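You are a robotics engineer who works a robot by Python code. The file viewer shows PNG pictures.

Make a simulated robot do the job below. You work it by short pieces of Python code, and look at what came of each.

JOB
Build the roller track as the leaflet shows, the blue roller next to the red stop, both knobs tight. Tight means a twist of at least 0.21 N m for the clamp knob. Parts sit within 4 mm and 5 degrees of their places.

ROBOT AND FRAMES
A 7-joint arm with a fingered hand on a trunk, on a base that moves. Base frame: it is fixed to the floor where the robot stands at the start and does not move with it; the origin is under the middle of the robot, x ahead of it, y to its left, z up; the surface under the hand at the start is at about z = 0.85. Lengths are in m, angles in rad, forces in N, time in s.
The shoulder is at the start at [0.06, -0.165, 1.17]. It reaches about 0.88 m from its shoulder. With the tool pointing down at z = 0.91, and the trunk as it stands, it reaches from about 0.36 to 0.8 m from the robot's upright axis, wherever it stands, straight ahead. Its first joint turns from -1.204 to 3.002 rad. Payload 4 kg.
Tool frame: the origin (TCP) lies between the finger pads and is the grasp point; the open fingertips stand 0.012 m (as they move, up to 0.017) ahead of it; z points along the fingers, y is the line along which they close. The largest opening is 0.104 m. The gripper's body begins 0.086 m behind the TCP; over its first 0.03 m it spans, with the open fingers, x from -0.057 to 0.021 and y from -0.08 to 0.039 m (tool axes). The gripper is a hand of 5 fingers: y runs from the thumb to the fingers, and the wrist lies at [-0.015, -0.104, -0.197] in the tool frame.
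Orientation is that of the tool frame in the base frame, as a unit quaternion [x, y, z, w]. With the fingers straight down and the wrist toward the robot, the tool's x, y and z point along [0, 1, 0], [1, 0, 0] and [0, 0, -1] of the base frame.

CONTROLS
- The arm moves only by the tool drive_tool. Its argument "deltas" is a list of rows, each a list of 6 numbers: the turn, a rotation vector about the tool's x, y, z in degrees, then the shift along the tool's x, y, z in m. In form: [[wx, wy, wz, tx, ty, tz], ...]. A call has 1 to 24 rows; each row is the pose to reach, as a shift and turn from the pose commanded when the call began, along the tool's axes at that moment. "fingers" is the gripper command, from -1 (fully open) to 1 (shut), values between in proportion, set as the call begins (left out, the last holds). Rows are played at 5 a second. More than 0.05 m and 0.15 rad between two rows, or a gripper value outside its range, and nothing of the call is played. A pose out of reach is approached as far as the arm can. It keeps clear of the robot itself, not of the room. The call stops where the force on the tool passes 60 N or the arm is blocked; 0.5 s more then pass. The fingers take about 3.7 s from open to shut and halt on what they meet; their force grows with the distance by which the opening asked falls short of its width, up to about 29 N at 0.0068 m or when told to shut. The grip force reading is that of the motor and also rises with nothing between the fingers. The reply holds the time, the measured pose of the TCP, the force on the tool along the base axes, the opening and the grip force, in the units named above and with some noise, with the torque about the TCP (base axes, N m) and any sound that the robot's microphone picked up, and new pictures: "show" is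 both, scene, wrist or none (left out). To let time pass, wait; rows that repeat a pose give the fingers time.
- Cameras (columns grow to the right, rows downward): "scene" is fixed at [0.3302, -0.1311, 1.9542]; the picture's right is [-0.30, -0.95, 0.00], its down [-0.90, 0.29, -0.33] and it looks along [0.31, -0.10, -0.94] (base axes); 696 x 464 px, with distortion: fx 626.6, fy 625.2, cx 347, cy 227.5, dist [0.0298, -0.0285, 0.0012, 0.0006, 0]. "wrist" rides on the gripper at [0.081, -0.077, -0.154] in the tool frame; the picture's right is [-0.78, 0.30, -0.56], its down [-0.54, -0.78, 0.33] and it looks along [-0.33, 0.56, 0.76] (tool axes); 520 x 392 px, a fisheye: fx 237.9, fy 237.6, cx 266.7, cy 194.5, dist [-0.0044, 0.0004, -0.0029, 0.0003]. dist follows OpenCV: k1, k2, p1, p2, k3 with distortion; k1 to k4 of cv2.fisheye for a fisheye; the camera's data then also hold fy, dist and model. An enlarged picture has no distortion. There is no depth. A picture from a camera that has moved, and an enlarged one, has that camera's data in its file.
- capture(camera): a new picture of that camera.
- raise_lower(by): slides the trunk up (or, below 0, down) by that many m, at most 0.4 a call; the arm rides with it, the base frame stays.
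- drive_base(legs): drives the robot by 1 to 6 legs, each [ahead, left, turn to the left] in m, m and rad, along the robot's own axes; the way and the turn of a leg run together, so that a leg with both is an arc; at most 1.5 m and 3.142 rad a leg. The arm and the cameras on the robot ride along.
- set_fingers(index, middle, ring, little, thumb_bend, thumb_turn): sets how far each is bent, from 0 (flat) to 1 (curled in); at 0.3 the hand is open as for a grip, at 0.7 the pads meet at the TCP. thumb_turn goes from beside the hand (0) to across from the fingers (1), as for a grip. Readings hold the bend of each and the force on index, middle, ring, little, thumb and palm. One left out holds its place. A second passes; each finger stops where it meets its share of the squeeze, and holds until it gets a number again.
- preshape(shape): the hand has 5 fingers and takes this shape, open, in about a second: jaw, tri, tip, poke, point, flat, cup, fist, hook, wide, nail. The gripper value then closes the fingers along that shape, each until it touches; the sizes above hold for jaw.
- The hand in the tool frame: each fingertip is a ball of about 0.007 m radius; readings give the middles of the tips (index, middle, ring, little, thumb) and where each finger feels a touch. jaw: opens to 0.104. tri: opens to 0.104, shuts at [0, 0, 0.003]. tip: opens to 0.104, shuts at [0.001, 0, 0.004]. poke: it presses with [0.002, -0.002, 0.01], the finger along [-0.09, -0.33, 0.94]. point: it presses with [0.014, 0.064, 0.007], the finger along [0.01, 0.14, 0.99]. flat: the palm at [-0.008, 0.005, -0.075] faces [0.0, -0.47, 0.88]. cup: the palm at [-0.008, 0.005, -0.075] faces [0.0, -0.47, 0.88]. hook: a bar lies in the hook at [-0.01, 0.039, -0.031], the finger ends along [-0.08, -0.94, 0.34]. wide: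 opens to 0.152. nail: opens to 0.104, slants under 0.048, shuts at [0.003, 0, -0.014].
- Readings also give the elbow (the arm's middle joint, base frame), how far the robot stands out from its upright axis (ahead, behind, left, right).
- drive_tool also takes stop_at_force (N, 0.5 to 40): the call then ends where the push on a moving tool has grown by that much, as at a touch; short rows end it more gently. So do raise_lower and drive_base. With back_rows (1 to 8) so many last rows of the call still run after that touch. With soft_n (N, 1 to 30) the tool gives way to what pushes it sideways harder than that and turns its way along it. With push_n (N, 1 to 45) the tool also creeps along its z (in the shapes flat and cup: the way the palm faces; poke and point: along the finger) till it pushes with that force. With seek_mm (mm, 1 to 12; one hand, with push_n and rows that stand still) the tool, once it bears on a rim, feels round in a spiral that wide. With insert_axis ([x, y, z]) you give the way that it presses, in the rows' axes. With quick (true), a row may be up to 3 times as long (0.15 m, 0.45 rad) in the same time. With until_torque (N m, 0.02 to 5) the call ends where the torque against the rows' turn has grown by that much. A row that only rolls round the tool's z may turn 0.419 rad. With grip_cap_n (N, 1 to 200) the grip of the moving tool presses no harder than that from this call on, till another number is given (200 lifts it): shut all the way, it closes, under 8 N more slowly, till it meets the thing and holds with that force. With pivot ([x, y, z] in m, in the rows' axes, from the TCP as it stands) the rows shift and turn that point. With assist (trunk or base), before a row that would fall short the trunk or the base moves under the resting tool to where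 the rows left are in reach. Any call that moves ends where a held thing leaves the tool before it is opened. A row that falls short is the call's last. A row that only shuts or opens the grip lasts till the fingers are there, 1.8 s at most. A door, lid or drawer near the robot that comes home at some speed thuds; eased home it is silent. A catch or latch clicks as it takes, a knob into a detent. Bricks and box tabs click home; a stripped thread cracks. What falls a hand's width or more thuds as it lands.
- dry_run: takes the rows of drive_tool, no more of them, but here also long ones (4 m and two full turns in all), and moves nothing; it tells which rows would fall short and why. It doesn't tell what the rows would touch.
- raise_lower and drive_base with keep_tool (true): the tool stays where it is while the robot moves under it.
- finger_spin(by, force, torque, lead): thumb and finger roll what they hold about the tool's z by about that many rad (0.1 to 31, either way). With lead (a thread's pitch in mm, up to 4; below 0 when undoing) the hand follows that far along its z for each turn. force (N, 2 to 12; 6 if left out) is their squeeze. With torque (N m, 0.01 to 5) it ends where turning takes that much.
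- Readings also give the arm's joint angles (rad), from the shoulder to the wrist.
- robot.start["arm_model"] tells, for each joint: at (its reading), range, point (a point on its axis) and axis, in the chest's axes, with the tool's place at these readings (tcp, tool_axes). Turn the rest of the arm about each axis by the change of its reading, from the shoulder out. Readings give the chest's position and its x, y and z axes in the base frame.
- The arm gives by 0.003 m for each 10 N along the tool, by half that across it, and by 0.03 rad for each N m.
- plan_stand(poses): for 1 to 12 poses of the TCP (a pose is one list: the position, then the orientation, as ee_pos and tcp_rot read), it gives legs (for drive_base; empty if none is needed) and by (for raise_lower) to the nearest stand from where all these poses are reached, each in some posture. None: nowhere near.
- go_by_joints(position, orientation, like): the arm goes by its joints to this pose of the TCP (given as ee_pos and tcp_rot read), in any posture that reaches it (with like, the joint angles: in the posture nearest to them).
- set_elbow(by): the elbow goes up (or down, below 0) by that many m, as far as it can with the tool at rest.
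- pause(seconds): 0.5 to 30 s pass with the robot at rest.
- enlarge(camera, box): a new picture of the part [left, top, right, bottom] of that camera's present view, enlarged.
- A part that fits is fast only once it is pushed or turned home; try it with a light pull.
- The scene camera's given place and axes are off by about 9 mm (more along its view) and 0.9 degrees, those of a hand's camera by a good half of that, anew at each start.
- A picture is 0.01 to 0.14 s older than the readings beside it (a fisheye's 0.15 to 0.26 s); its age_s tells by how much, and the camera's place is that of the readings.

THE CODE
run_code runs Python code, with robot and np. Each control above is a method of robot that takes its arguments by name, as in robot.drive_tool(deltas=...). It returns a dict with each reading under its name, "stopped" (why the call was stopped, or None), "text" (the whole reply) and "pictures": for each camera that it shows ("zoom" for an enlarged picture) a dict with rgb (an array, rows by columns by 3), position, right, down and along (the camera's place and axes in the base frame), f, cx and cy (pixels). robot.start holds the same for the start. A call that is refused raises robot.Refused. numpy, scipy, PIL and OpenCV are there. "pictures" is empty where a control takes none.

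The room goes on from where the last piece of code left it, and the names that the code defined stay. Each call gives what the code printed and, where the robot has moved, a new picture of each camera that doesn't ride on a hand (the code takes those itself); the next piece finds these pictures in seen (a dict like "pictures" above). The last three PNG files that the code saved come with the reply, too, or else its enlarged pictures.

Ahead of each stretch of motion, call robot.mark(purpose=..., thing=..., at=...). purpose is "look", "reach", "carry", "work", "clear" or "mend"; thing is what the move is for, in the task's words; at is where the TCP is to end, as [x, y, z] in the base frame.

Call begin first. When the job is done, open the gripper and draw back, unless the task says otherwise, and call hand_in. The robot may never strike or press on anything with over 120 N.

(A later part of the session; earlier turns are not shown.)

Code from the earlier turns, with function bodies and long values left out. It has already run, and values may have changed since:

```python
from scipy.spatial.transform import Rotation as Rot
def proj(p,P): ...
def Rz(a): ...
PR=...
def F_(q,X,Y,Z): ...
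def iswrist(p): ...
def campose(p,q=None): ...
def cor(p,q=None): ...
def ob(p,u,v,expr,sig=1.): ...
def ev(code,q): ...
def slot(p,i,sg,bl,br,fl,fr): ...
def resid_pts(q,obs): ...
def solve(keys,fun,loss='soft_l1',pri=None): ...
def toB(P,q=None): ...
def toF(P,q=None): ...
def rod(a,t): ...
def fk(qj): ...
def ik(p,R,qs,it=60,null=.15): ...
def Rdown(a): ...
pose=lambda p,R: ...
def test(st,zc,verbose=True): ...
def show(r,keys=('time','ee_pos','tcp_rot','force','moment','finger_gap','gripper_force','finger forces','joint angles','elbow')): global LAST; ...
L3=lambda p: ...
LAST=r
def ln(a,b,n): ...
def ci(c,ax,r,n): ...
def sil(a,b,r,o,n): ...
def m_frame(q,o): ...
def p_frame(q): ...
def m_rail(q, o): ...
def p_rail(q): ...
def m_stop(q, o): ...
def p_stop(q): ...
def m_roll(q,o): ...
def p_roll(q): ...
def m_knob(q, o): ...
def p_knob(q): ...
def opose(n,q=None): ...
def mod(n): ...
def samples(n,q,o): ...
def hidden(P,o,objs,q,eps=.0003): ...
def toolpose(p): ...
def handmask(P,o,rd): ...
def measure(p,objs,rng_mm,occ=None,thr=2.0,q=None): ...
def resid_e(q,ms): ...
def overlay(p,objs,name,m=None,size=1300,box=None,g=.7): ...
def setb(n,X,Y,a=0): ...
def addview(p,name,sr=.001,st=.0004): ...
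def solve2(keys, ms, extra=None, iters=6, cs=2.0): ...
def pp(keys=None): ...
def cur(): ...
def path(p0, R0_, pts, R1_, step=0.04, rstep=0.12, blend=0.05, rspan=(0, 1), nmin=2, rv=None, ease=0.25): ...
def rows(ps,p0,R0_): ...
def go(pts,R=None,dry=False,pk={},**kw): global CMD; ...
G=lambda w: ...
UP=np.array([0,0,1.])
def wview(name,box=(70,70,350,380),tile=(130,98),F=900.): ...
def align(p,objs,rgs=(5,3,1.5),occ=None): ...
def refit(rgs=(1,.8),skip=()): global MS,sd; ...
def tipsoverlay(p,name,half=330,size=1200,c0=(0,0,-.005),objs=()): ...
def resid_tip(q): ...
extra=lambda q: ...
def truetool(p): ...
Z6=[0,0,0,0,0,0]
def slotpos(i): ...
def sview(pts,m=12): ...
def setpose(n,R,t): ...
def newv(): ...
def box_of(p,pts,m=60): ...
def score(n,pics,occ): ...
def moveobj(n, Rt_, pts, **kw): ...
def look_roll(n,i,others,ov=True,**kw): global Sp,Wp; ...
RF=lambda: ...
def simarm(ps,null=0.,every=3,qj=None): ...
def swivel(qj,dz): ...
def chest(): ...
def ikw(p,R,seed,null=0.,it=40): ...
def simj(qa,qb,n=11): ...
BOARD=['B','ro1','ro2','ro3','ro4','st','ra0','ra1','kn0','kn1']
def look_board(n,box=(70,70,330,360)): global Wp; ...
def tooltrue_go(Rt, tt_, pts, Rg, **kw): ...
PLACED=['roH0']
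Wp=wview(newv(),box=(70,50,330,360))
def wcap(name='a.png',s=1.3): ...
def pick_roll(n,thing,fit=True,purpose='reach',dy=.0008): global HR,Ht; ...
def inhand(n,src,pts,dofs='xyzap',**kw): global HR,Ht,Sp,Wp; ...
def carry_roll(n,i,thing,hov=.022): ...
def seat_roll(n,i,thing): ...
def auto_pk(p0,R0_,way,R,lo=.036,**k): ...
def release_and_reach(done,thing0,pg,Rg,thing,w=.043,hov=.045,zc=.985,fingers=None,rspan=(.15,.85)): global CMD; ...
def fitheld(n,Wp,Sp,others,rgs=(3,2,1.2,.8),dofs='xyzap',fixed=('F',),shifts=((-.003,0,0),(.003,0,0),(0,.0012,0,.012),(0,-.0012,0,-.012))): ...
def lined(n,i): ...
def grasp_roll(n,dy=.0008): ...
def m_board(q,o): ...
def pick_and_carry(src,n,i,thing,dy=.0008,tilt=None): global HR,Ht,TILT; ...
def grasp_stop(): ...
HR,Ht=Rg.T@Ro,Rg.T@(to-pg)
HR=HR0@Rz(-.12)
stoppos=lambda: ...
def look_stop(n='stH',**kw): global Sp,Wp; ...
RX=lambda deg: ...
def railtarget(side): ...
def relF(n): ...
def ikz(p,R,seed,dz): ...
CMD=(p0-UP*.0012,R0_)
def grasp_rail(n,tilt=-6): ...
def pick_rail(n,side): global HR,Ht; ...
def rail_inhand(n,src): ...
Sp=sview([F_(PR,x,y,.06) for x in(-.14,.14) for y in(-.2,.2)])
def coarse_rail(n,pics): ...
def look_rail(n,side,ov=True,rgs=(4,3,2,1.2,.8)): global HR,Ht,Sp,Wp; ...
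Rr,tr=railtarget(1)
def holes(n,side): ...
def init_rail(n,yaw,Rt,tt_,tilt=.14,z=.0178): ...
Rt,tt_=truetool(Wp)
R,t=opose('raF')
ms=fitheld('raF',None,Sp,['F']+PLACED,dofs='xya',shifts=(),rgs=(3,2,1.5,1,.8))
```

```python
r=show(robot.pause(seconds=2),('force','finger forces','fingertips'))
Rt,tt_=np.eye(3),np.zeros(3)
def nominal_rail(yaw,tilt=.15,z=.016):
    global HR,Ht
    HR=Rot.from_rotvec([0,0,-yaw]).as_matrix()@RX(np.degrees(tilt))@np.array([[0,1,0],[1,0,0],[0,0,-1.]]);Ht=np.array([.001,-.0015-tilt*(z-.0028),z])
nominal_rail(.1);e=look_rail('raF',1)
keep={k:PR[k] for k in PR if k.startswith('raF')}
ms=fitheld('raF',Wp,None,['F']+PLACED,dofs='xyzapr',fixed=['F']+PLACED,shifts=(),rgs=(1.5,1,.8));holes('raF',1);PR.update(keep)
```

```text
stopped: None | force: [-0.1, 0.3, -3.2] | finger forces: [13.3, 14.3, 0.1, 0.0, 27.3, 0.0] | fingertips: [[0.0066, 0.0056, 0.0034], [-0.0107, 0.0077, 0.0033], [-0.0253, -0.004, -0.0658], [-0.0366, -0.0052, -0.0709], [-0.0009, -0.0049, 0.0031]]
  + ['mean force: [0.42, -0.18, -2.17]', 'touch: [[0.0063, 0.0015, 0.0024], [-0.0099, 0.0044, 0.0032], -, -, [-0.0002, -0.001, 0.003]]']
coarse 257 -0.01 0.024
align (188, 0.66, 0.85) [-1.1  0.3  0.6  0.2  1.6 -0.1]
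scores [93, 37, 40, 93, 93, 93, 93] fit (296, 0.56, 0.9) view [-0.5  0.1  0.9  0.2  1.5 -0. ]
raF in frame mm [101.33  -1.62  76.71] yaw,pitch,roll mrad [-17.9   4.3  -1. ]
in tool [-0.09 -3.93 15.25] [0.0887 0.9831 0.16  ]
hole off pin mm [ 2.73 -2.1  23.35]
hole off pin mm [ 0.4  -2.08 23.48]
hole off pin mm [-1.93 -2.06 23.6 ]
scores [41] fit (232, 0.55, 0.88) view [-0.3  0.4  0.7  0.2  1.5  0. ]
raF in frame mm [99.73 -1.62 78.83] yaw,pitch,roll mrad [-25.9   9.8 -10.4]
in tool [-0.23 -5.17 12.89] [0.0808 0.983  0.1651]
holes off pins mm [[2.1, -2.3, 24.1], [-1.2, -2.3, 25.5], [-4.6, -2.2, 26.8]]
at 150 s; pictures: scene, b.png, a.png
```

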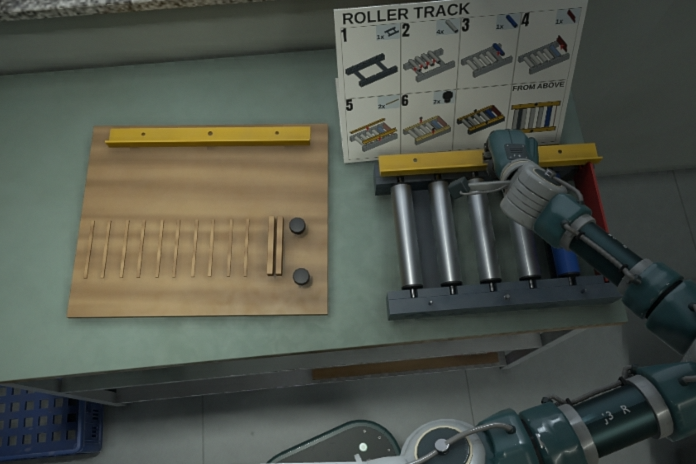

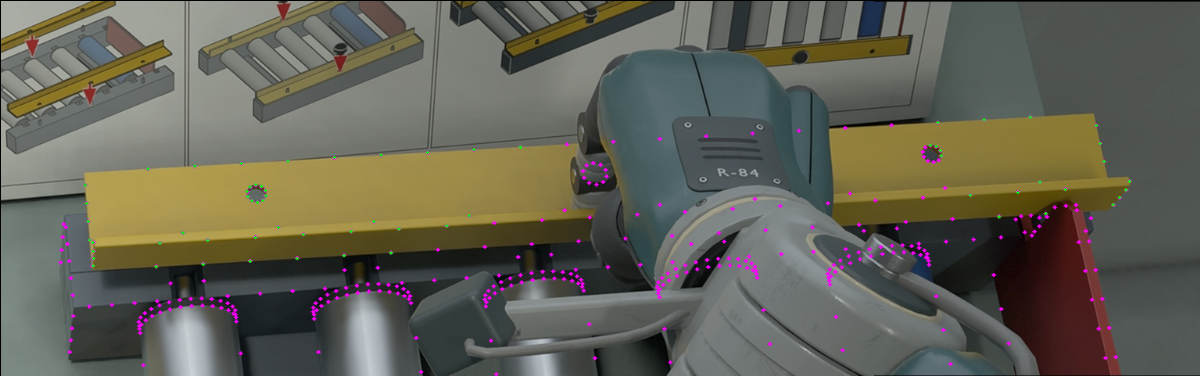

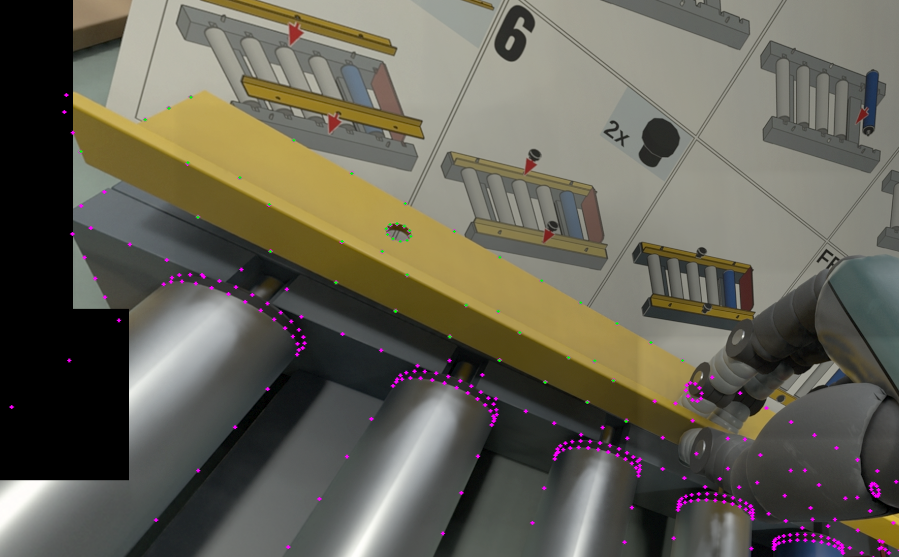

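```python
r=moveobj('raF',Rr,[tr+UP*.0185],pk=dict(nmin=8,ease=.45))
e=look_rail('raF',1,False)
```

```text
stopped: None | time: 151.7 | ee_pos: [0.7013, -0.5026, 0.9441] | tcp_rot: [0.809, 0.582, 0.05, 0.064] | force: [0.3, 0.1, -2.9] | moment: [0.0, 0.04, 0.07] | finger_gap: 0.0003 | gripper_force: 27.9 | finger forces: [13.7, 14.1, 0.0, 0.0, 27.5, 0.0] | joint angles: [0.923, 1.719, -1.244, 1.955, 0.771, -0.714, 1.138] | elbow: [0.2756, -0.5588, 1.2258]
  + ['touch: [[0.0054, 0.0017, 0.0027], [-0.0093, 0.0037, 0.0036], -, -, [-0.0015, -0.0005, 0.0033]]', "joints allow a turn about the tool's z of: [2.269, -0.349]"]
  rows 8 off mm [-0.7 -1.6 -1.2] mrad [ 1.7 -3.1 -2.5]
coarse 253 -0.022 -0.024
align (184, 0.56, 0.85) [-1.2  1.1 -1.1  0.7 -0.3  0.7]
scores [87, 36, 27, 86, 86, 85, 86] fit (298, 0.61, 0.89) view [-0.9  0.3 -1.2  0.6 -0.4  0.8]
raF in frame mm [101.57   0.71  71.28] yaw,pitch,roll mrad [-19.1   1.  -13.1]
in tool [ 0.03 -3.7  15.88] [0.0764 0.9842 0.16  ]
hole off pin mm [ 3.12  0.18 16.42]
hole off pin mm [ 0.64  0.22 18.12]
hole off pin mm [-1.83  0.25 19.83]
at 152 s; pictures: scene, b.png
```

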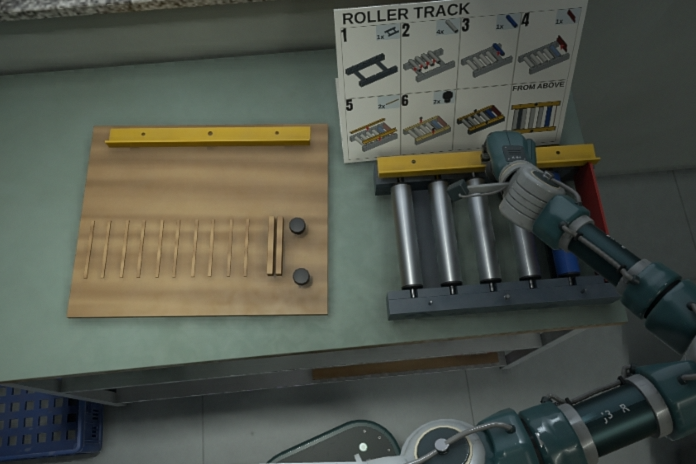

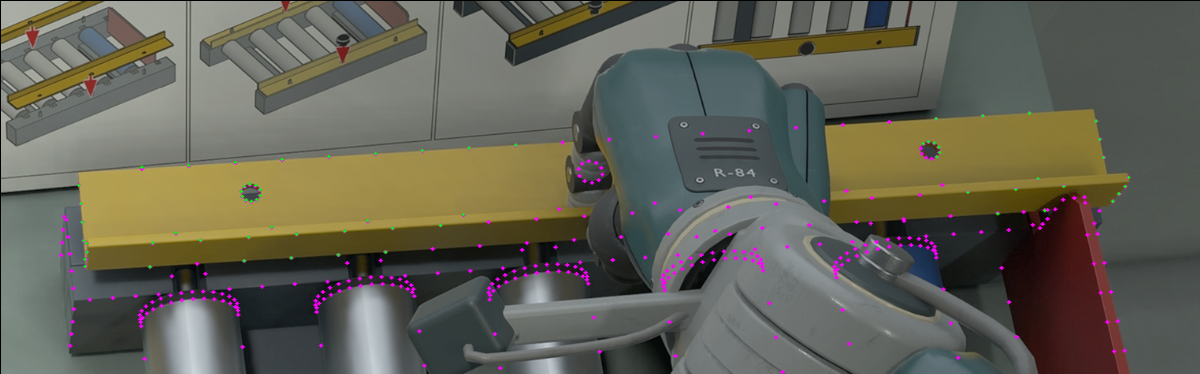

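```python
def multi(n,legs,**kw):
    # legs: (object orientation, object origin, rows); one call
    global CMD
    p0,R0_=CMD or cur();R,t=opose(n);ps=[];pa,Ra=p0,R0_
    for Ro,to,k in legs:
        dR=Ro@R.T;pb,Rb=to+dR@(p0-t),dR@R0_;ps+=path(pa,Ra,[pb],Rb,nmin=k,ease=.25);pa,Ra=pb,Rb
    r=show(robot.drive_tool(deltas=rows(ps,p0,R0_),**kw));CMD=ps[-1] if r['stopped'] is None else None;return r
r=multi('raF',[(Rr@Rot.from_rotvec([.0,0,0]).as_matrix(),tr+UP*.0185+Rr[:,0]*.0005,4),(Rr@Rot.from_rotvec([.02,0,0]).as_matrix(),tr+UP*.0157+Rr[:,0]*.0005,4)])
e=look_rail('raF',1,False)
```

```text
stopped: None | time: 153.4 | ee_pos: [0.7012, -0.5026, 0.9422] | tcp_rot: [0.804, 0.589, 0.061, 0.052] | force: [0.1, -0.4, -2.5] | moment: [-0.03, 0.04, -0.03] | finger_gap: 0.0003 | gripper_force: 27.8 | finger forces: [14.4, 14.3, 0.1, 0.1, 28.8, 0.1] | joint angles: [0.916, 1.731, -1.251, 1.939, 0.812, -0.653, 1.11] | elbow: [0.2706, -0.555, 1.2305]
  + ['touch: [[0.0136, 0.0012, 0.0031], [-0.01, 0.0026, 0.0026], -, -, [-0.0001, -0.0023, 0.0037]]', "joints allow a turn about the tool's z of: [2.443, -0.175]"]
coarse 250 0.02 0.024
align (183, 0.65, 0.85) [-7.9  1.4  0.5  0.3 -0.3  1.3]
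scores [60, 33, 22, 60, 60, 60, 43] fit (270, 0.68, 0.86) view [-7.  -0.   0.7 -0.  -0.5  1.4]
raF in frame mm [97.35  2.84 76.24] yaw,pitch,roll mrad [ 23.5 -22.5  34.6]
in tool [ 3.24 -6.44 10.01] [0.0982 0.9855 0.1384]
hole off pin mm [-6.7   3.32 28.19]
hole off pin mm [-3.59  3.44 23.7 ]
hole off pin mm [-0.49  3.55 19.2 ]
at 153 s; pictures: scene, b.png
```

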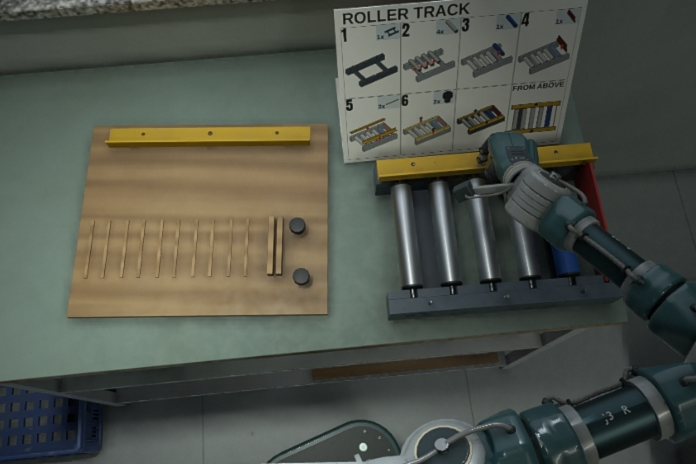

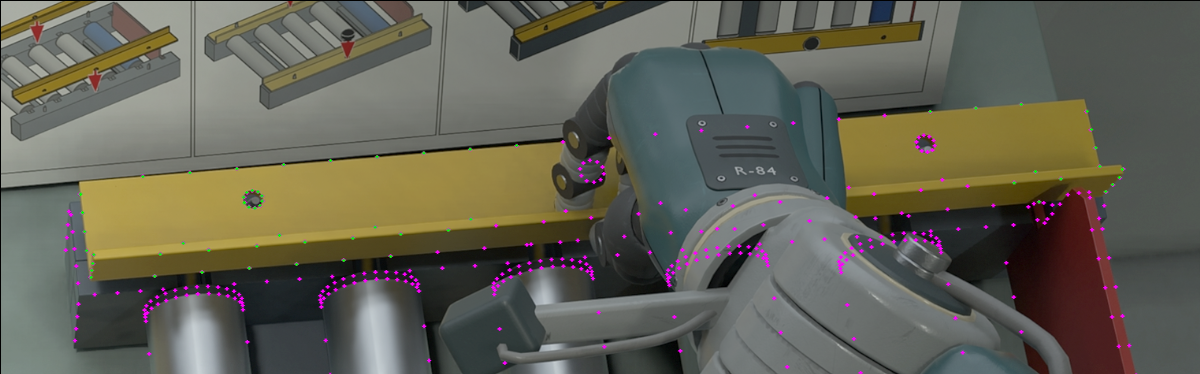

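```python
print(LAST['fingertips'])
r=show(robot.pause(seconds=1.5),('force','moment','finger forces','fingertips'))
nominal_rail(.09);e=look_rail('raF',1)
```

```text
[[0.0125, 0.005, 0.0037], [-0.0098, 0.0068, 0.0032], [-0.0253, -0.004, -0.0658], [-0.0366, -0.0052, -0.0709], [0.0, -0.0061, 0.0031]]
stopped: None | force: [-0.1, 0.7, -3.0] | moment: [0.04, 0.03, 0.04] | finger forces: [12.5, 14.4, 0.0, 0.0, 26.7, 0.1] | fingertips: [[0.0072, 0.0059, 0.0031], [-0.0098, 0.0068, 0.0032], [-0.0253, -0.004, -0.0658], [-0.0366, -0.0052, -0.0709], [-0.0013, -0.006, 0.003]]
  + ['mean force: [0.06, -0.01, -2.44]', 'touch: [[0.0073, 0.0025, 0.0043], [-0.0109, 0.0029, 0.0016], -, -, [-0.0017, -0.0006, 0.0037]]']
coarse 254 -0.028 -0.0
align (188, 0.66, 0.84) [-1.3 -0.2  0.9  0.6  0.2  0.8]
scores [87, 34, 23, 87, 87, 87, 87] fit (295, 0.63, 0.91) view [-1.2 -0.6  1.   0.5  0.2  0.7]
raF in frame mm [100.84  -0.43  69.07] yaw,pitch,roll mrad [-13.1 -16.3  11.5]
in tool [-0.11 -4.14 15.43] [0.0601 0.988  0.1424]
hole off pin mm [ 1.6  -0.79 17.86]
hole off pin mm [-0.09 -0.77 16.37]
hole off pin mm [-1.79 -0.75 14.88]
at 155 s; pictures: scene, b.png, a.png
```

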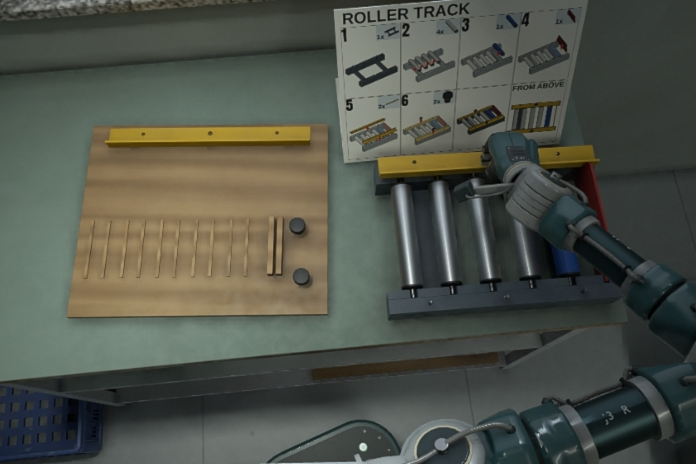

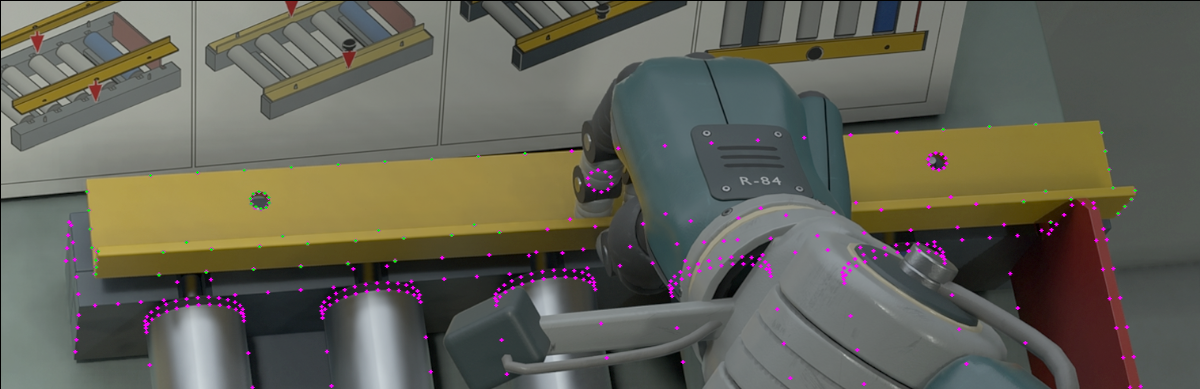

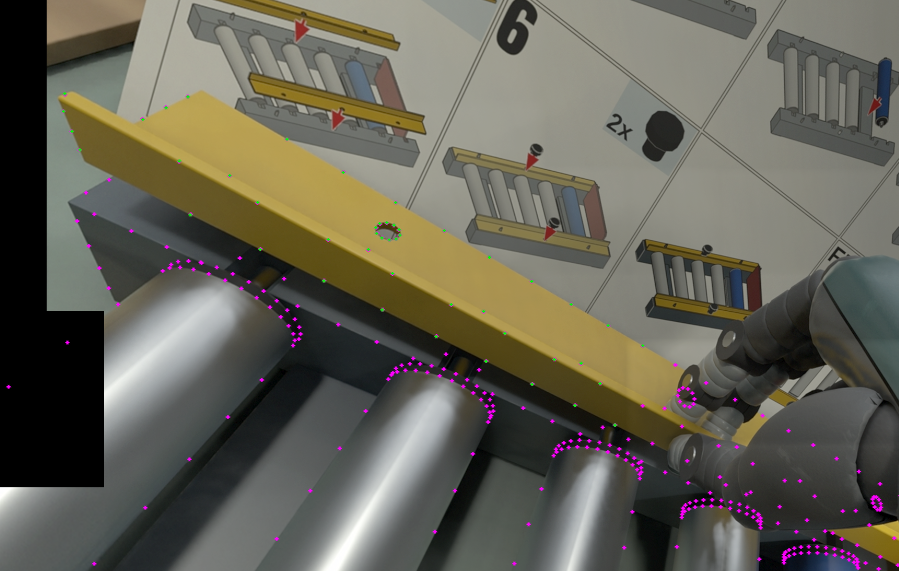

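```python
Rv=lambda *v: Rot.from_rotvec(v).as_matrix()
r=multi('raF',[(Rr@Rv(.012,-.016,-.006),tr+UP*.0135-Rr[:,0]*.0003,3),(Rr@Rv(0,-.012,-.004),tr+UP*.0015-Rr[:,0]*.0001,5)],stop_at_force=4)
e=look_rail('raF',1)
```

```text
stopped: None | time: 156.9 | ee_pos: [0.701, -0.5026, 0.9269] | tcp_rot: [0.801, 0.593, 0.057, 0.053] | force: [0.4, 0.1, -1.3] | moment: [0.03, 0.05, 0.08] | finger_gap: 0.0003 | gripper_force: 28.5 | finger forces: [12.5, 14.3, 0.1, 0.1, 26.7, 0.0] | joint angles: [0.901, 1.714, -1.274, 1.925, 0.768, -0.634, 1.133] | elbow: [0.2762, -0.5602, 1.2269]
  + ['touch: [[0.0071, 0.0025, 0.0024], [-0.0114, 0.0031, 0.0018], -, -, [-0.0007, -0.0014, 0.0024]]', "joints allow a turn about the tool's z of: [2.443, -0.175]"]
coarse 251 0.008 0.012
align (165, 0.54, 0.85) [-0.9  0.1 -0.3  1.9  0.6 -1. ]
scores [78, 34, 43, 78, 79, 78, 78] fit (269, 0.63, 0.91) view [-0.6 -1.1 -0.   1.5  0.6 -1. ]
raF in frame mm [100.14   0.66  56.06] yaw,pitch,roll mrad [ -1.5 -18.    5. ]
in tool [-0.37 -4.35 14.88] [0.0632 0.9885 0.1373]
hole off pin mm [-0.6   0.61  4.05]
hole off pin mm [-0.79  0.62  3.4 ]
hole off pin mm [-0.98  0.62  2.75]
at 157 s; pictures: scene, b.png, a.png
```

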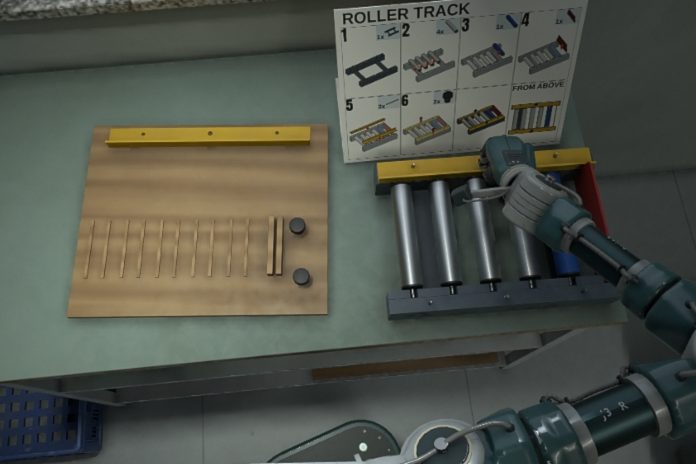

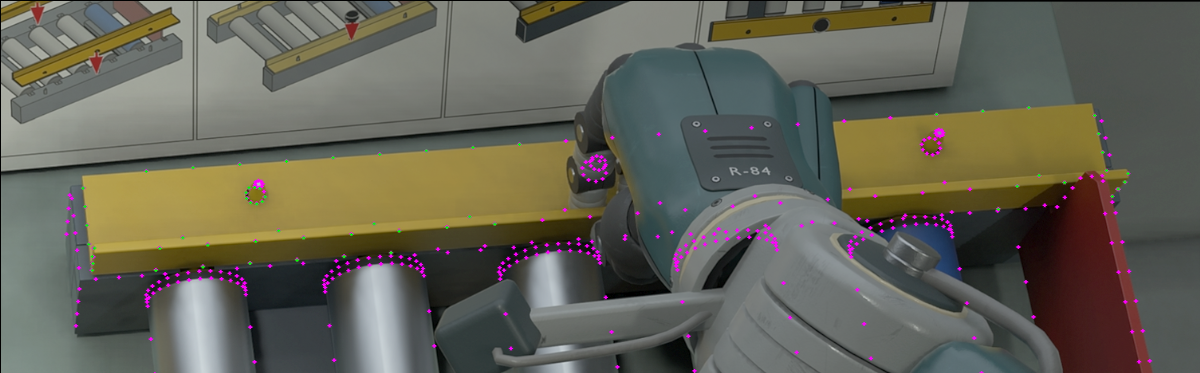

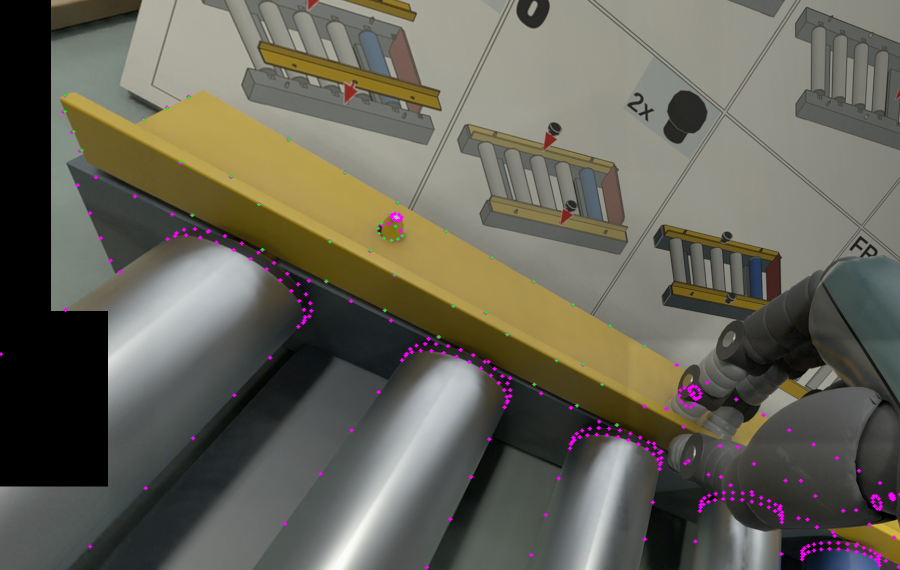

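```python
r=go([CMD[0]-UP*.0025],pk=dict(nmin=2),stop_at_force=4)
p0,R0_=CMD or cur();pg,Rg=grasp_rail('ra1')
way=[np.r_[p0[:2],.975],F_(PR,.115,.32,.125),np.r_[pg[:2],.97],pg+UP*.035]
pk,ps=auto_pk(p0,R0_,way,Rg,blend=.05,rspan=(.1,.85),ease=.2)
d=robot.dry_run(deltas=rows(ps[1:]+[(pg,Rg)],p0,R0_));print(len(ps),pk,d['text'].split('\n')[0])
robot.mark(purpose='clear',thing='yellow rail',at=L3(way[0]))
r=show(robot.drive_tool(deltas=[Z6],fingers=G(.015)),('force','finger_gap','finger forces'))
if d['text'].startswith('every row') and r['finger_gap']>.01:
    PLACED.append('raF');setpose('raF',Rr,tr)
    robot.mark(purpose='reach',thing='yellow rail',at=L3(pg))
    r=go(way,Rg,pk=pk);print(r['fingertips'])
    Rt,tt_=look_board('ra1',box=(70,50,380,385));R,t=opose('ra1')
    overlay(Wp,BOARD,'a.png',size=700,box=box_of(Wp,[t+R@[x,y,0] for x in(0,.05) for y in(-.1,.2)]))
    Sp=sview([tr+Rr@[x,y,0] for x in(-.01,.05) for y in(-.2,.2)]);ms=fitheld('raF',None,Sp,['F']+PLACED[:-1],dofs='xya',shifts=(),rgs=(2,1,.8));holes('raF',1);overlay(Sp,['F']+PLACED,'b.png',size=1200)
```

```text
stopped: None | time: 157.5 | ee_pos: [0.7013, -0.5034, 0.9243] | tcp_rot: [0.801, 0.593, 0.057, 0.055] | force: [0.7, 0.6, -0.5] | moment: [0.03, 0.0, 0.02] | finger_gap: 0.0003 | gripper_force: 28.1 | finger forces: [12.9, 14.5, 0.0, 0.0, 26.7, 0.1] | joint angles: [0.899, 1.712, -1.278, 1.922, 0.759, -0.628, 1.14] | elbow: [0.2783, -0.5575, 1.2248]
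  + ['touch: [[0.0069, 0.0015, 0.0027], [-0.0112, 0.003, 0.0019], -, -, [-0.0017, -0.0009, 0.0029]]', "joints allow a turn about the tool's z of: [2.443, -0.175]"]
  rows 2 off mm [-0.4 -1.8 -1.6] mrad [ 0.4 -1.7 -1.7]
22 {'step': np.float64(0.036), 'blend': 0.05, 'rspan': (0.1, 0.85), 'ease': 0.2} every row is in reach
stopped: None | force: [0.5, -0.7, 0.3] | finger_gap: 0.0167 | finger forces: [0.0, 0.0, 0.1, 0.0, 0.7, 0.1]
  + ['mean force: [0.43, -0.36, 0.35]', 'touch: [-, -, -, -, [0.0032, -0.0187, 0.0116]]', "joints allow a turn about the tool's z of: [2.443, -0.175]"]
stopped: None | time: 163.8 | ee_pos: [0.9404, -0.0392, 0.9155] | tcp_rot: [0.804, 0.593, 0.031, 0.041] | force: [-0.3, 0.2, 0.8] | moment: [0.02, -0.02, -0.01] | finger_gap: 0.0145 | gripper_force: 0.0 | finger forces: [0.0, 0.0, 0.0, 0.1, 0.1, 0.0] | joint angles: [1.241, 0.223, -1.253, 1.031, 0.473, -1.311, 1.232] | elbow: [0.5889, -0.2419, 1.1001]
  + ["joints allow a turn about the tool's z of: [0.698, -1.571]"]
  rows 22 off mm [ 0.9 -3.8  0.2] mrad [ 1.7  1.5 -0.7]
[[0.0096, 0.014, 0.0042], [-0.0092, 0.0135, 0.004], [-0.0251, -0.0073, -0.0548], [-0.0369, -0.0089, -0.0617], [0.0005, -0.0152, 0.003]]
align (63, 0.16, 1.0) [ 0.6  3.7  0.8  1.3 -1.   3.6]
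ra1 in tool [ 3.8 -9.5 53.2] [0.0007 0.9952 0.098 ] true-read [ 0.  -0.4  1.9]
scores [89] fit (112, 0.37, 0.95) view []
raF in frame mm [100.65   0.17  53.13] yaw,pitch,roll mrad [-3.1  0.   0. ]
holes off pins mm [[0.1, 0.1, 0.0], [-0.3, 0.1, 0.0], [-0.7, 0.1, 0.0]]
at 164 s; pictures: scene, a.png, b.png
```

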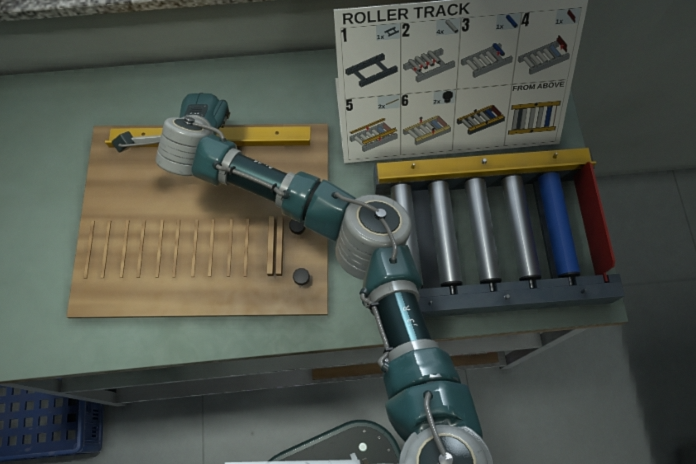

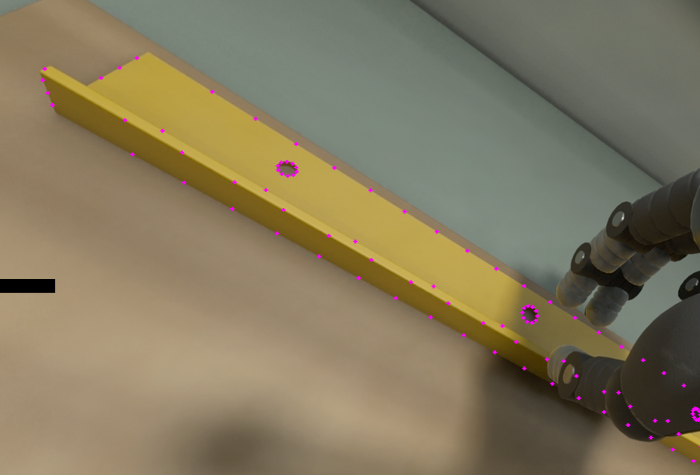

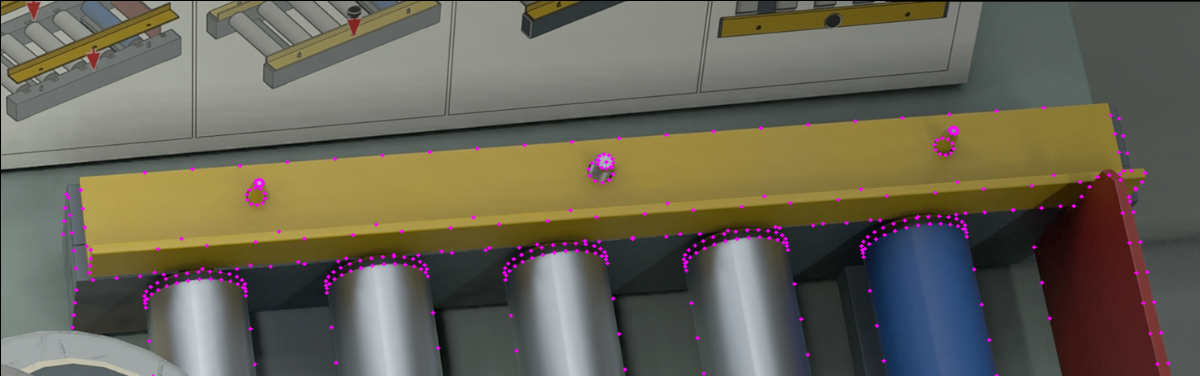

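```python
PR[Wp['view']+'_5']-=.0007
def pick_rail(n,side,cap=23):
    global HR,Ht
    Rt,tt_=truetool(Wp);Ro,to=opose(n);pg,Rg=grasp_rail(n)
    robot.mark(purpose='reach',thing='yellow rail',at=L3(pg))
    r=tooltrue_go(Rt,tt_,[pg+UP*.02,pg],Rg,pk=dict(step=.008,blend=.01,rspan=(0,.5)),stop_at_force=5)
    if r['stopped']: return False
    r=show(robot.drive_tool(deltas=[Z6],fingers=1,grip_cap_n=cap));print(r['fingertips'])
    HR,Ht=Rg.T@Ro,Rg.T@(to-pg)
    if not(r['gripper_force']>12 and np.linalg.norm(r['force'])<12): return False
    robot.mark(purpose='carry',thing='yellow rail',at=L3(railtarget(side)[1]+UP*.017))
    r=go([CMD[0]+UP*.012],pk=dict(step=.004));return r['stopped'] is None and r['finger forces'][4]>12
ok=pick_rail('ra1',-1)
if ok:
    r=show(robot.raise_lower(by=.125));CMD=None;print(r['chest position'],r['fingertips'])
wcap()
Rr,tr=railtarget(-1);nominal_rail(.05,.14,.0155);Rf=Rr@HR.T;pf=tr-Rf@Ht;p0,R0_=cur()
rv=Rot.from_matrix(Rf@R0_.T).as_rotvec()
if rv[2]<0: rv=rv-2*np.pi*rv/np.linalg.norm(rv)
way=[F_(PR,-.02,.47,.16),F_(PR,-.105,0.0,.15),pf+UP*.06]
pk=dict(step=.045,rstep=.148,blend=.12,ease=.11,rv=rv);ps=path(p0,R0_,way,Rf,**pk);print(len(ps),rv)
for p,R in ps[::2]:
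    C=np.array([toF(p+R@(Ht+HR@[x,y,0])) for x in(0,.04) for y in np.linspace(-.195,.195,9)])
    print(np.round(toF(p),3),'leaflet gap',round(float(np.min(np.hypot(np.maximum(.175+.57*C[:,2]-C[:,0],0),np.maximum(C[:,1]-.256,0)))),3),'X',np.round([C[:,0].min(),C[:,0].max()],2),'zmin',round(C[:,2].min(),3))
print(robot.dry_run(deltas=rows(ps[1:]+[(pf,Rf)],p0,R0_))['text']);simarm(ps,every=4)
```

```text
stopped: None | time: 166.0 | ee_pos: [0.9391, -0.0338, 0.8779] | tcp_rot: [0.804, 0.592, 0.033, 0.044] | force: [-0.1, 0.3, -0.3] | moment: [-0.04, -0.01, 0.02] | finger_gap: 0.0145 | gripper_force: 0.2 | finger forces: [0.0, 0.0, 0.0, 0.1, 0.1, 0.0] | joint angles: [1.203, 0.201, -1.297, 0.981, 0.443, -1.244, 1.279] | elbow: [0.586, -0.2386, 1.0869]
  + ["joints allow a turn about the tool's z of: [0.698, -1.571]"]
  rows 7 off mm [ 0.5 -2.6 -1. ] mrad [ 2.6  0.5 -3.1]
stopped: None | time: 167.5 | ee_pos: [0.9409, -0.0344, 0.8786] | tcp_rot: [0.804, 0.592, 0.032, 0.043] | force: [-0.7, -0.5, 0.3] | moment: [-0.04, 0.04, 0.0] | finger_gap: 0.0 | gripper_force: 23.0 | finger forces: [9.5, 12.8, 0.1, 0.0, 22.4, 0.0] | joint angles: [1.203, 0.201, -1.297, 0.977, 0.445, -1.244, 1.278] | elbow: [0.586, -0.2386, 1.0869]
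  + ['mean force: [-0.16, -0.57, 0.22]', 'touch: [[0.01, 0.0034, 0.0034], [-0.0045, 0.0028, 0.003], -, -, [0.0011, -0.0013, 0.0028]]', "joints allow a turn about the tool's z of: [0.698, -1.571]"]
[[0.0101, 0.007, 0.0028], [-0.0045, 0.0067, 0.0041], [-0.0242, -0.0071, -0.0606], [-0.0359, -0.0071, -0.0665], [0.0006, -0.0061, 0.0035]]
stopped: None | time: 169.0 | ee_pos: [0.9389, -0.034, 0.891] | tcp_rot: [0.804, 0.593, 0.033, 0.043] | force: [1.1, 0.6, -1.9] | moment: [0.02, 0.0, -0.01] | finger_gap: 0.0 | gripper_force: 22.8 | finger forces: [10.4, 11.3, 0.0, 0.1, 21.6, 0.1] | joint angles: [1.215, 0.209, -1.285, 1.004, 0.452, -1.269, 1.269] | elbow: [0.5859, -0.2354, 1.0928]
  + ['touch: [[0.0103, 0.0031, 0.0029], [-0.0069, 0.0027, 0.0032], -, -, [0.0011, -0.001, 0.0023]]', "joints allow a turn about the tool's z of: [0.698, -1.571]"]
  rows 5 off mm [ 0.3 -2.8  0.1] mrad [ 4.2  1.7 -1.4]
stopped: None | time: 171.1 | ee_pos: [0.9387, -0.034, 1.014] | tcp_rot: [0.803, 0.593, 0.032, 0.043] | force: [-0.2, 0.2, -2.6] | moment: [0.03, 0.03, -0.03] | finger_gap: 0.0 | gripper_force: 23.0 | finger forces: [10.4, 11.3, 0.1, 0.0, 21.7, 0.0] | joint angles: [1.218, 0.211, -1.295, 1.002, 0.459, -1.265, 1.272] | elbow: [0.5869, -0.2375, 1.2177]
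  + ['touch: [[0.0099, 0.0027, 0.0032], [-0.0069, 0.0026, 0.0035], -, -, [0.0006, -0.0009, 0.0032]]']
[0.1941, -0.0614, 1.3283] [[0.0101, 0.007, 0.0028], [-0.0069, 0.0069, 0.0043], [-0.0246, -0.0047, -0.0647], [-0.0374, -0.0051, -0.0694], [0.0006, -0.0061, 0.0035]]
25 [ 0.0523 -0.0047  3.1615]
[0.221 0.51  0.157] leaflet gap 0.06 X [0.22 0.26] zmin 0.139
[0.176 0.502 0.158] leaflet gap 0.065 X [0.13 0.25] zmin 0.141
[0.113 0.492 0.159] leaflet gap 0.083 X [0.02 0.24] zmin 0.141
[0.051 0.476 0.159] leaflet gap 0.107 X [-0.09  0.21] zmin 0.141
[-0.001  0.44   0.159] leaflet gap 0.125 X [-0.17  0.19] zmin 0.14
[-0.033  0.385  0.158] leaflet gap 0.13 X [-0.22  0.16] zmin 0.139
[-0.047  0.322  0.157] leaflet gap 0.132 X [-0.25  0.15] zmin 0.138
[-0.058  0.259  0.156] leaflet gap 0.145 X [-0.26  0.12] zmin 0.137
[-0.069  0.197  0.154] leaflet gap 0.173 X [-0.25  0.09] zmin 0.136
[-0.081  0.134  0.153] leaflet gap 0.216 X [-0.23  0.04] zmin 0.135
[-0.092  0.071  0.151] leaflet gap 0.272 X [-0.2  -0.02] zmin 0.134
[-0.102  0.011  0.145] leaflet gap 0.33 X [-0.16 -0.08] zmin 0.129
[-0.102  0.001  0.129] leaflet gap 0.34 X [-0.14 -0.1 ] zmin 0.113
Traceback (most recent call last):
  File "code72", line 26, in <module>
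    print(robot.dry_run(deltas=rows(ps[1:]+[(pf,Rf)],p0,R0_))['text']);simarm(ps,every=4)
          ~~~~~~~~~~~~~^^^^^^^^^^^^^^^^^^^^^^^^^^^^^^^^^^^^^^
Refused: the rows must be a list of 1 to 24 entries
at 171 s; pictures: scene, a.png
```

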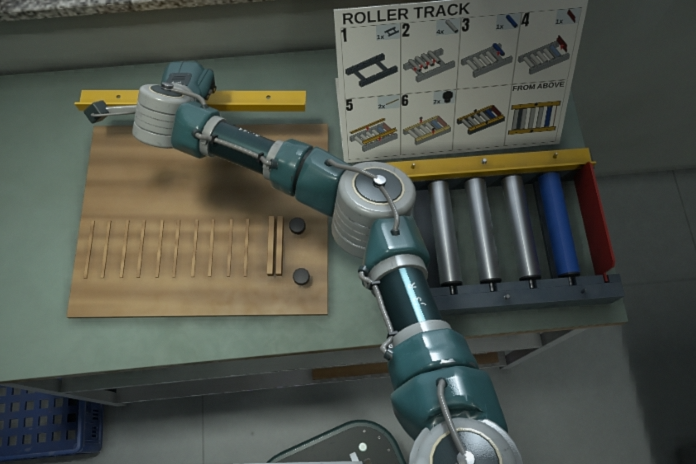

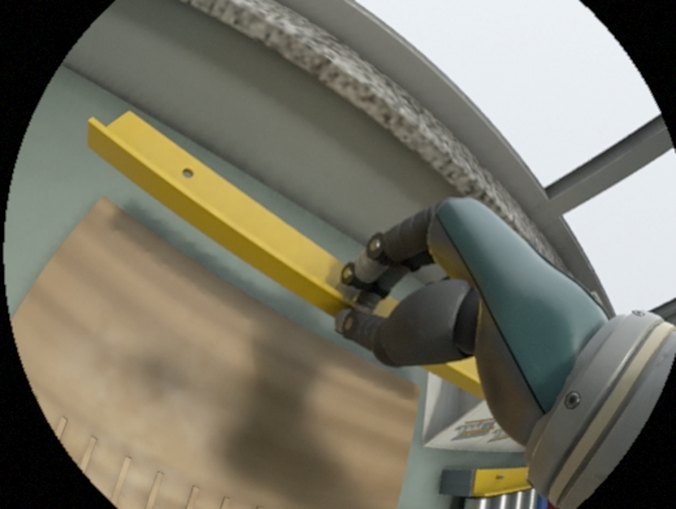

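```python
rv2=rv/np.linalg.norm(rv)*3.1;Rf2=Rot.from_rotvec(rv2).as_matrix()@R0_
pk=dict(step=.045,rstep=.148,blend=.12,ease=.125,rv=rv2);ps=path(p0,R0_,way,Rf2,**pk);print(len(ps))
d=robot.dry_run(deltas=rows(ps[1:]+[(pf,Rz(.06)@Rf)],p0,R0_));print(d['text']);simarm(ps,every=4)
if d['text'].startswith('every row'):
    robot.mark(purpose='carry',thing='yellow rail',at=L3(pf));BOARD.remove('ra1')
    r=go(way,Rf2,pk=pk);print(r['fingertips'])
    if r['stopped'] is None:
        r=show(robot.pause(seconds=1),('force','finger forces','fingertips'));nominal_rail(0,.14,.0155);e=look_rail('raN',-1)
```

```text
24
would fall short: row 24 (row 24: joint 1, 2, 5 at its end (1 is at the shoulder); short by 0.027 m and 2.74 rad; another posture of the arm reaches the last pose; with assist the robot looks for a place from which the rows are in reach)
fingertips at the last pose, as now bent (base frame): [[0.493, -0.463, 0.923], [0.497, -0.447, 0.922], [0.522, -0.433, 0.989], [0.525, -0.422, 0.993], [0.508, -0.458, 0.921]]
[ 0.933 -0.034  1.014] [ 1.21  0.24 -1.29  1.05  0.46 -1.26  1.26] 0.0 0.64 [ 0.588 -0.247  1.214]
[ 0.82  -0.026  1.015] [ 1.12  0.56 -1.33  1.66  0.55 -1.16  1.07] 0.0 0.85 [ 0.553 -0.354  1.202]
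[ 0.692 -0.058  1.016] [ 1.1   0.92 -1.42  2.05  0.84 -0.81  0.58] 0.0 0.46 [ 0.491 -0.454  1.231]
[ 0.622 -0.172  1.013] [ 1.16  1.29 -1.52  2.02  1.9  -0.71 -0.86] 0.0 0.49 [ 0.406 -0.524  1.284]
[ 0.568 -0.296  1.01 ] [ 1.11  1.42 -1.47  1.82  2.23 -1.28 -1.72] 0.0 0.63 [ 0.367 -0.54   1.299]
[ 0.515 -0.421  1.005] [ 1.11  1.48 -1.5   1.68  2.06 -1.73 -2.34] 0.0 0.27 [ 0.347 -0.547  1.308]
[ 0.503 -0.456  0.986] [ 1.08  1.47 -1.53  1.64  1.92 -1.79 -2.57] 0.0 0.22 [ 0.349 -0.546  1.305]
at 171 s; pictures: scene
```

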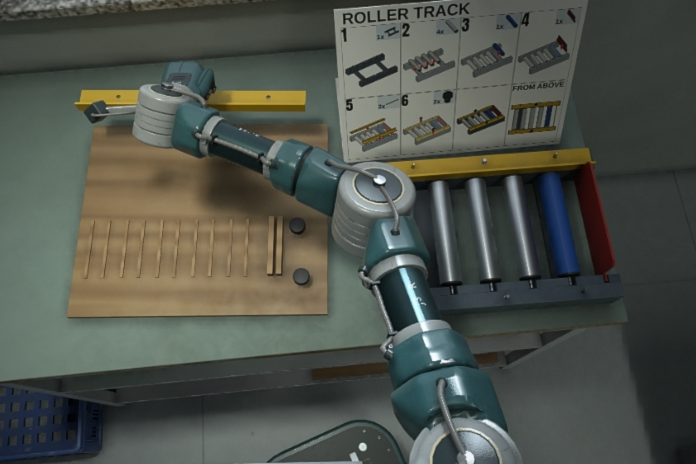

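```python
def rows(ps,p0,R0_):
    out=[];prev=np.zeros(3)
    for p,R in ps:
        v=Rot.from_matrix(R0_.T@R).as_rotvec();nv=np.linalg.norm(v)
        if nv>1 and np.linalg.norm(v-2*np.pi*v/nv-prev)<np.linalg.norm(v-prev): v=v-2*np.pi*v/nv
        prev=v;out.append([float(x) for x in np.r_[np.degrees(v),R0_.T@(p-p0)]])
    return out
d=robot.dry_run(deltas=rows(ps[1:]+[(pf,Rz(.06)@Rf)],p0,R0_));print(d['text'])
if d['text'].startswith('every row'):
    robot.mark(purpose='carry',thing='yellow rail',at=L3(pf));BOARD.remove('ra1')
    r=go(way,Rf2,pk=pk);print(r['fingertips'])
    if r['stopped'] is None:
        r=show(robot.pause(seconds=1),('force','finger forces','fingertips'));nominal_rail(0,.14,.0155);e=look_rail('raN',-1)
```

```text
every row is in reach
fingertips at the last pose, as now bent (base frame): [[0.493, -0.463, 0.923], [0.497, -0.447, 0.922], [0.522, -0.433, 0.989], [0.525, -0.422, 0.993], [0.508, -0.458, 0.921]]
stopped: None | time: 176.4 | ee_pos: [0.5032, -0.4545, 0.9843] | tcp_rot: [-0.575, 0.815, 0.052, -0.042] | force: [0.0, -0.2, -2.7] | moment: [-0.02, -0.03, 0.01] | finger_gap: 0.0 | gripper_force: 22.8 | finger forces: [10.7, 11.1, 0.1, 0.1, 21.7, 0.0] | joint angles: [0.958, 1.464, -1.388, 1.66, 1.909, -1.799, -2.529] | elbow: [0.342, -0.5485, 1.2991]
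  + ['touch: [[0.0099, 0.0034, 0.0032], [-0.0072, 0.0038, 0.003], -, -, [0.0009, -0.0011, 0.0042]]', "joints allow a turn about the tool's z of: [2.443, -0.698]"]
  rows 24 off mm [ 0.6  1.4 -1.3] mrad [-2.7 -5.5 -1.3]
[[0.0101, 0.007, 0.0028], [-0.0069, 0.0069, 0.0043], [-0.0243, -0.0036, -0.0647], [-0.0374, -0.0051, -0.0694], [0.0006, -0.0061, 0.0035]]
stopped: None | force: [0.0, -0.8, -2.1] | finger forces: [10.4, 11.3, 0.0, 0.0, 21.6, 0.1] | fingertips: [[0.0101, 0.007, 0.0028], [-0.0069, 0.0069, 0.0043], [-0.0243, -0.0036, -0.0647], [-0.0374, -0.0051, -0.0694], [0.0006, -0.0061, 0.0035]]
  + ['mean force: [0.14, 0.01, -2.49]', 'touch: [[0.0099, 0.0032, 0.0031], [-0.007, 0.0033, 0.0032], -, -, [0.0008, -0.0016, 0.0046]]']
coarse 272 -0.028 0.036
align (301, 0.68, 0.83) [ 0.9 -1.9 -1.1 -1.4  0.1  0.2]
scores [87, 50, 19, 87, 87, 87, 87] fit (425, 0.66, 0.87) view [ 1.3  0.1 -0.8 -0.9 -0.   0.2]
raN in frame mm [-103.2     3.09  113.4 ] yaw,pitch,roll mrad [3018.3   13.6   27.6]
in tool [ 0.56 -3.65 14.46] [-0.0079  0.989   0.1474]
hole off pin mm [-18.06   7.31  63.51]
hole off pin mm [-2.07  6.28 59.92]
hole off pin mm [13.92  5.24 56.34]
at 177 s; pictures: scene, b.png, a.png
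```

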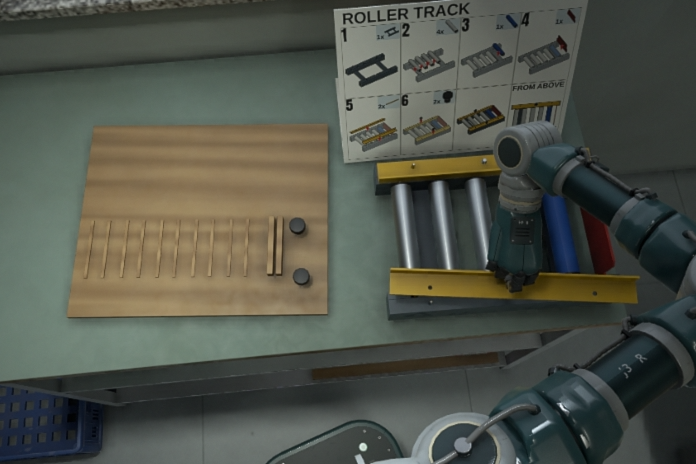

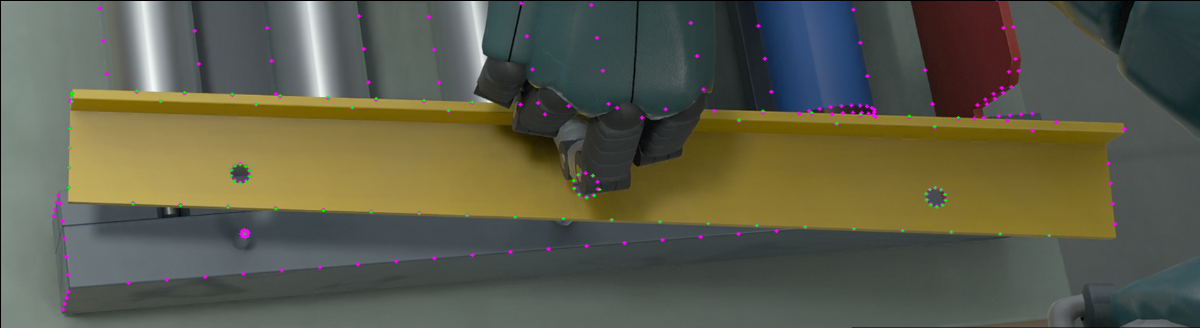

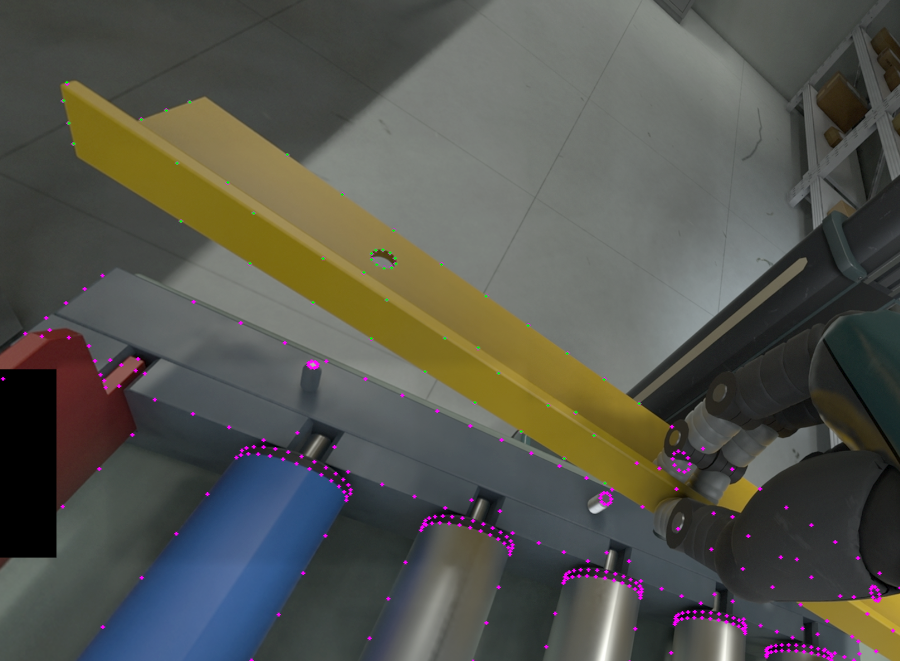

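```python
r=moveobj('raN',Rr,[tr+UP*.04+Rr[:,0]*.001,tr+UP*.021],pk=dict(step=.005,rstep=.02,blend=.01,rspan=(0,.7),ease=.35))
e=look_rail('raN',-1,False)
```

```text
stopped: None | time: 180.4 | ee_pos: [0.505, -0.4596, 0.9456] | tcp_rot: [-0.624, 0.778, 0.062, -0.038] | force: [0.0, 0.6, -1.9] | moment: [-0.01, -0.04, -0.02] | finger_gap: 0.0 | gripper_force: 22.5 | finger forces: [10.5, 11.2, 0.0, 0.0, 21.7, 0.1] | joint angles: [0.906, 1.393, -1.414, 1.585, 1.829, -1.77, -2.672] | elbow: [0.3613, -0.5412, 1.2817]
  + ['touch: [[0.0102, 0.0035, 0.0023], [-0.0067, 0.0031, 0.0026], -, -, [0.0008, -0.001, 0.0034]]', "joints allow a turn about the tool's z of: [3.316, -0.524]"]
  rows 14 off mm [ 0.5  0.2 -0.6] mrad [-3.3 -7.9 -3.4]
coarse 267 -0.022 0.012
align (176, 0.63, 0.89) [ 0.1 -0.  -2.6 -2.   0.8  0.2]
scores [74, 38, 33, 75, 74, 74, 74] fit (293, 0.66, 0.89) view [ 0.9  2.2 -1.7 -1.6  0.7  0.1]
raN in frame mm [-100.85   -0.4    75.87] yaw,pitch,roll mrad [3135.8    1.3   -4. ]
in tool [ 0.95 -3.81 14.17] [-0.0111  0.9887  0.1496]
hole off pin mm [-0.68 -0.24 22.18]
hole off pin mm [ 0.07 -0.25 22.71]
hole off pin mm [ 0.83 -0.25 23.23]
at 180 s; pictures: scene, b.png
```

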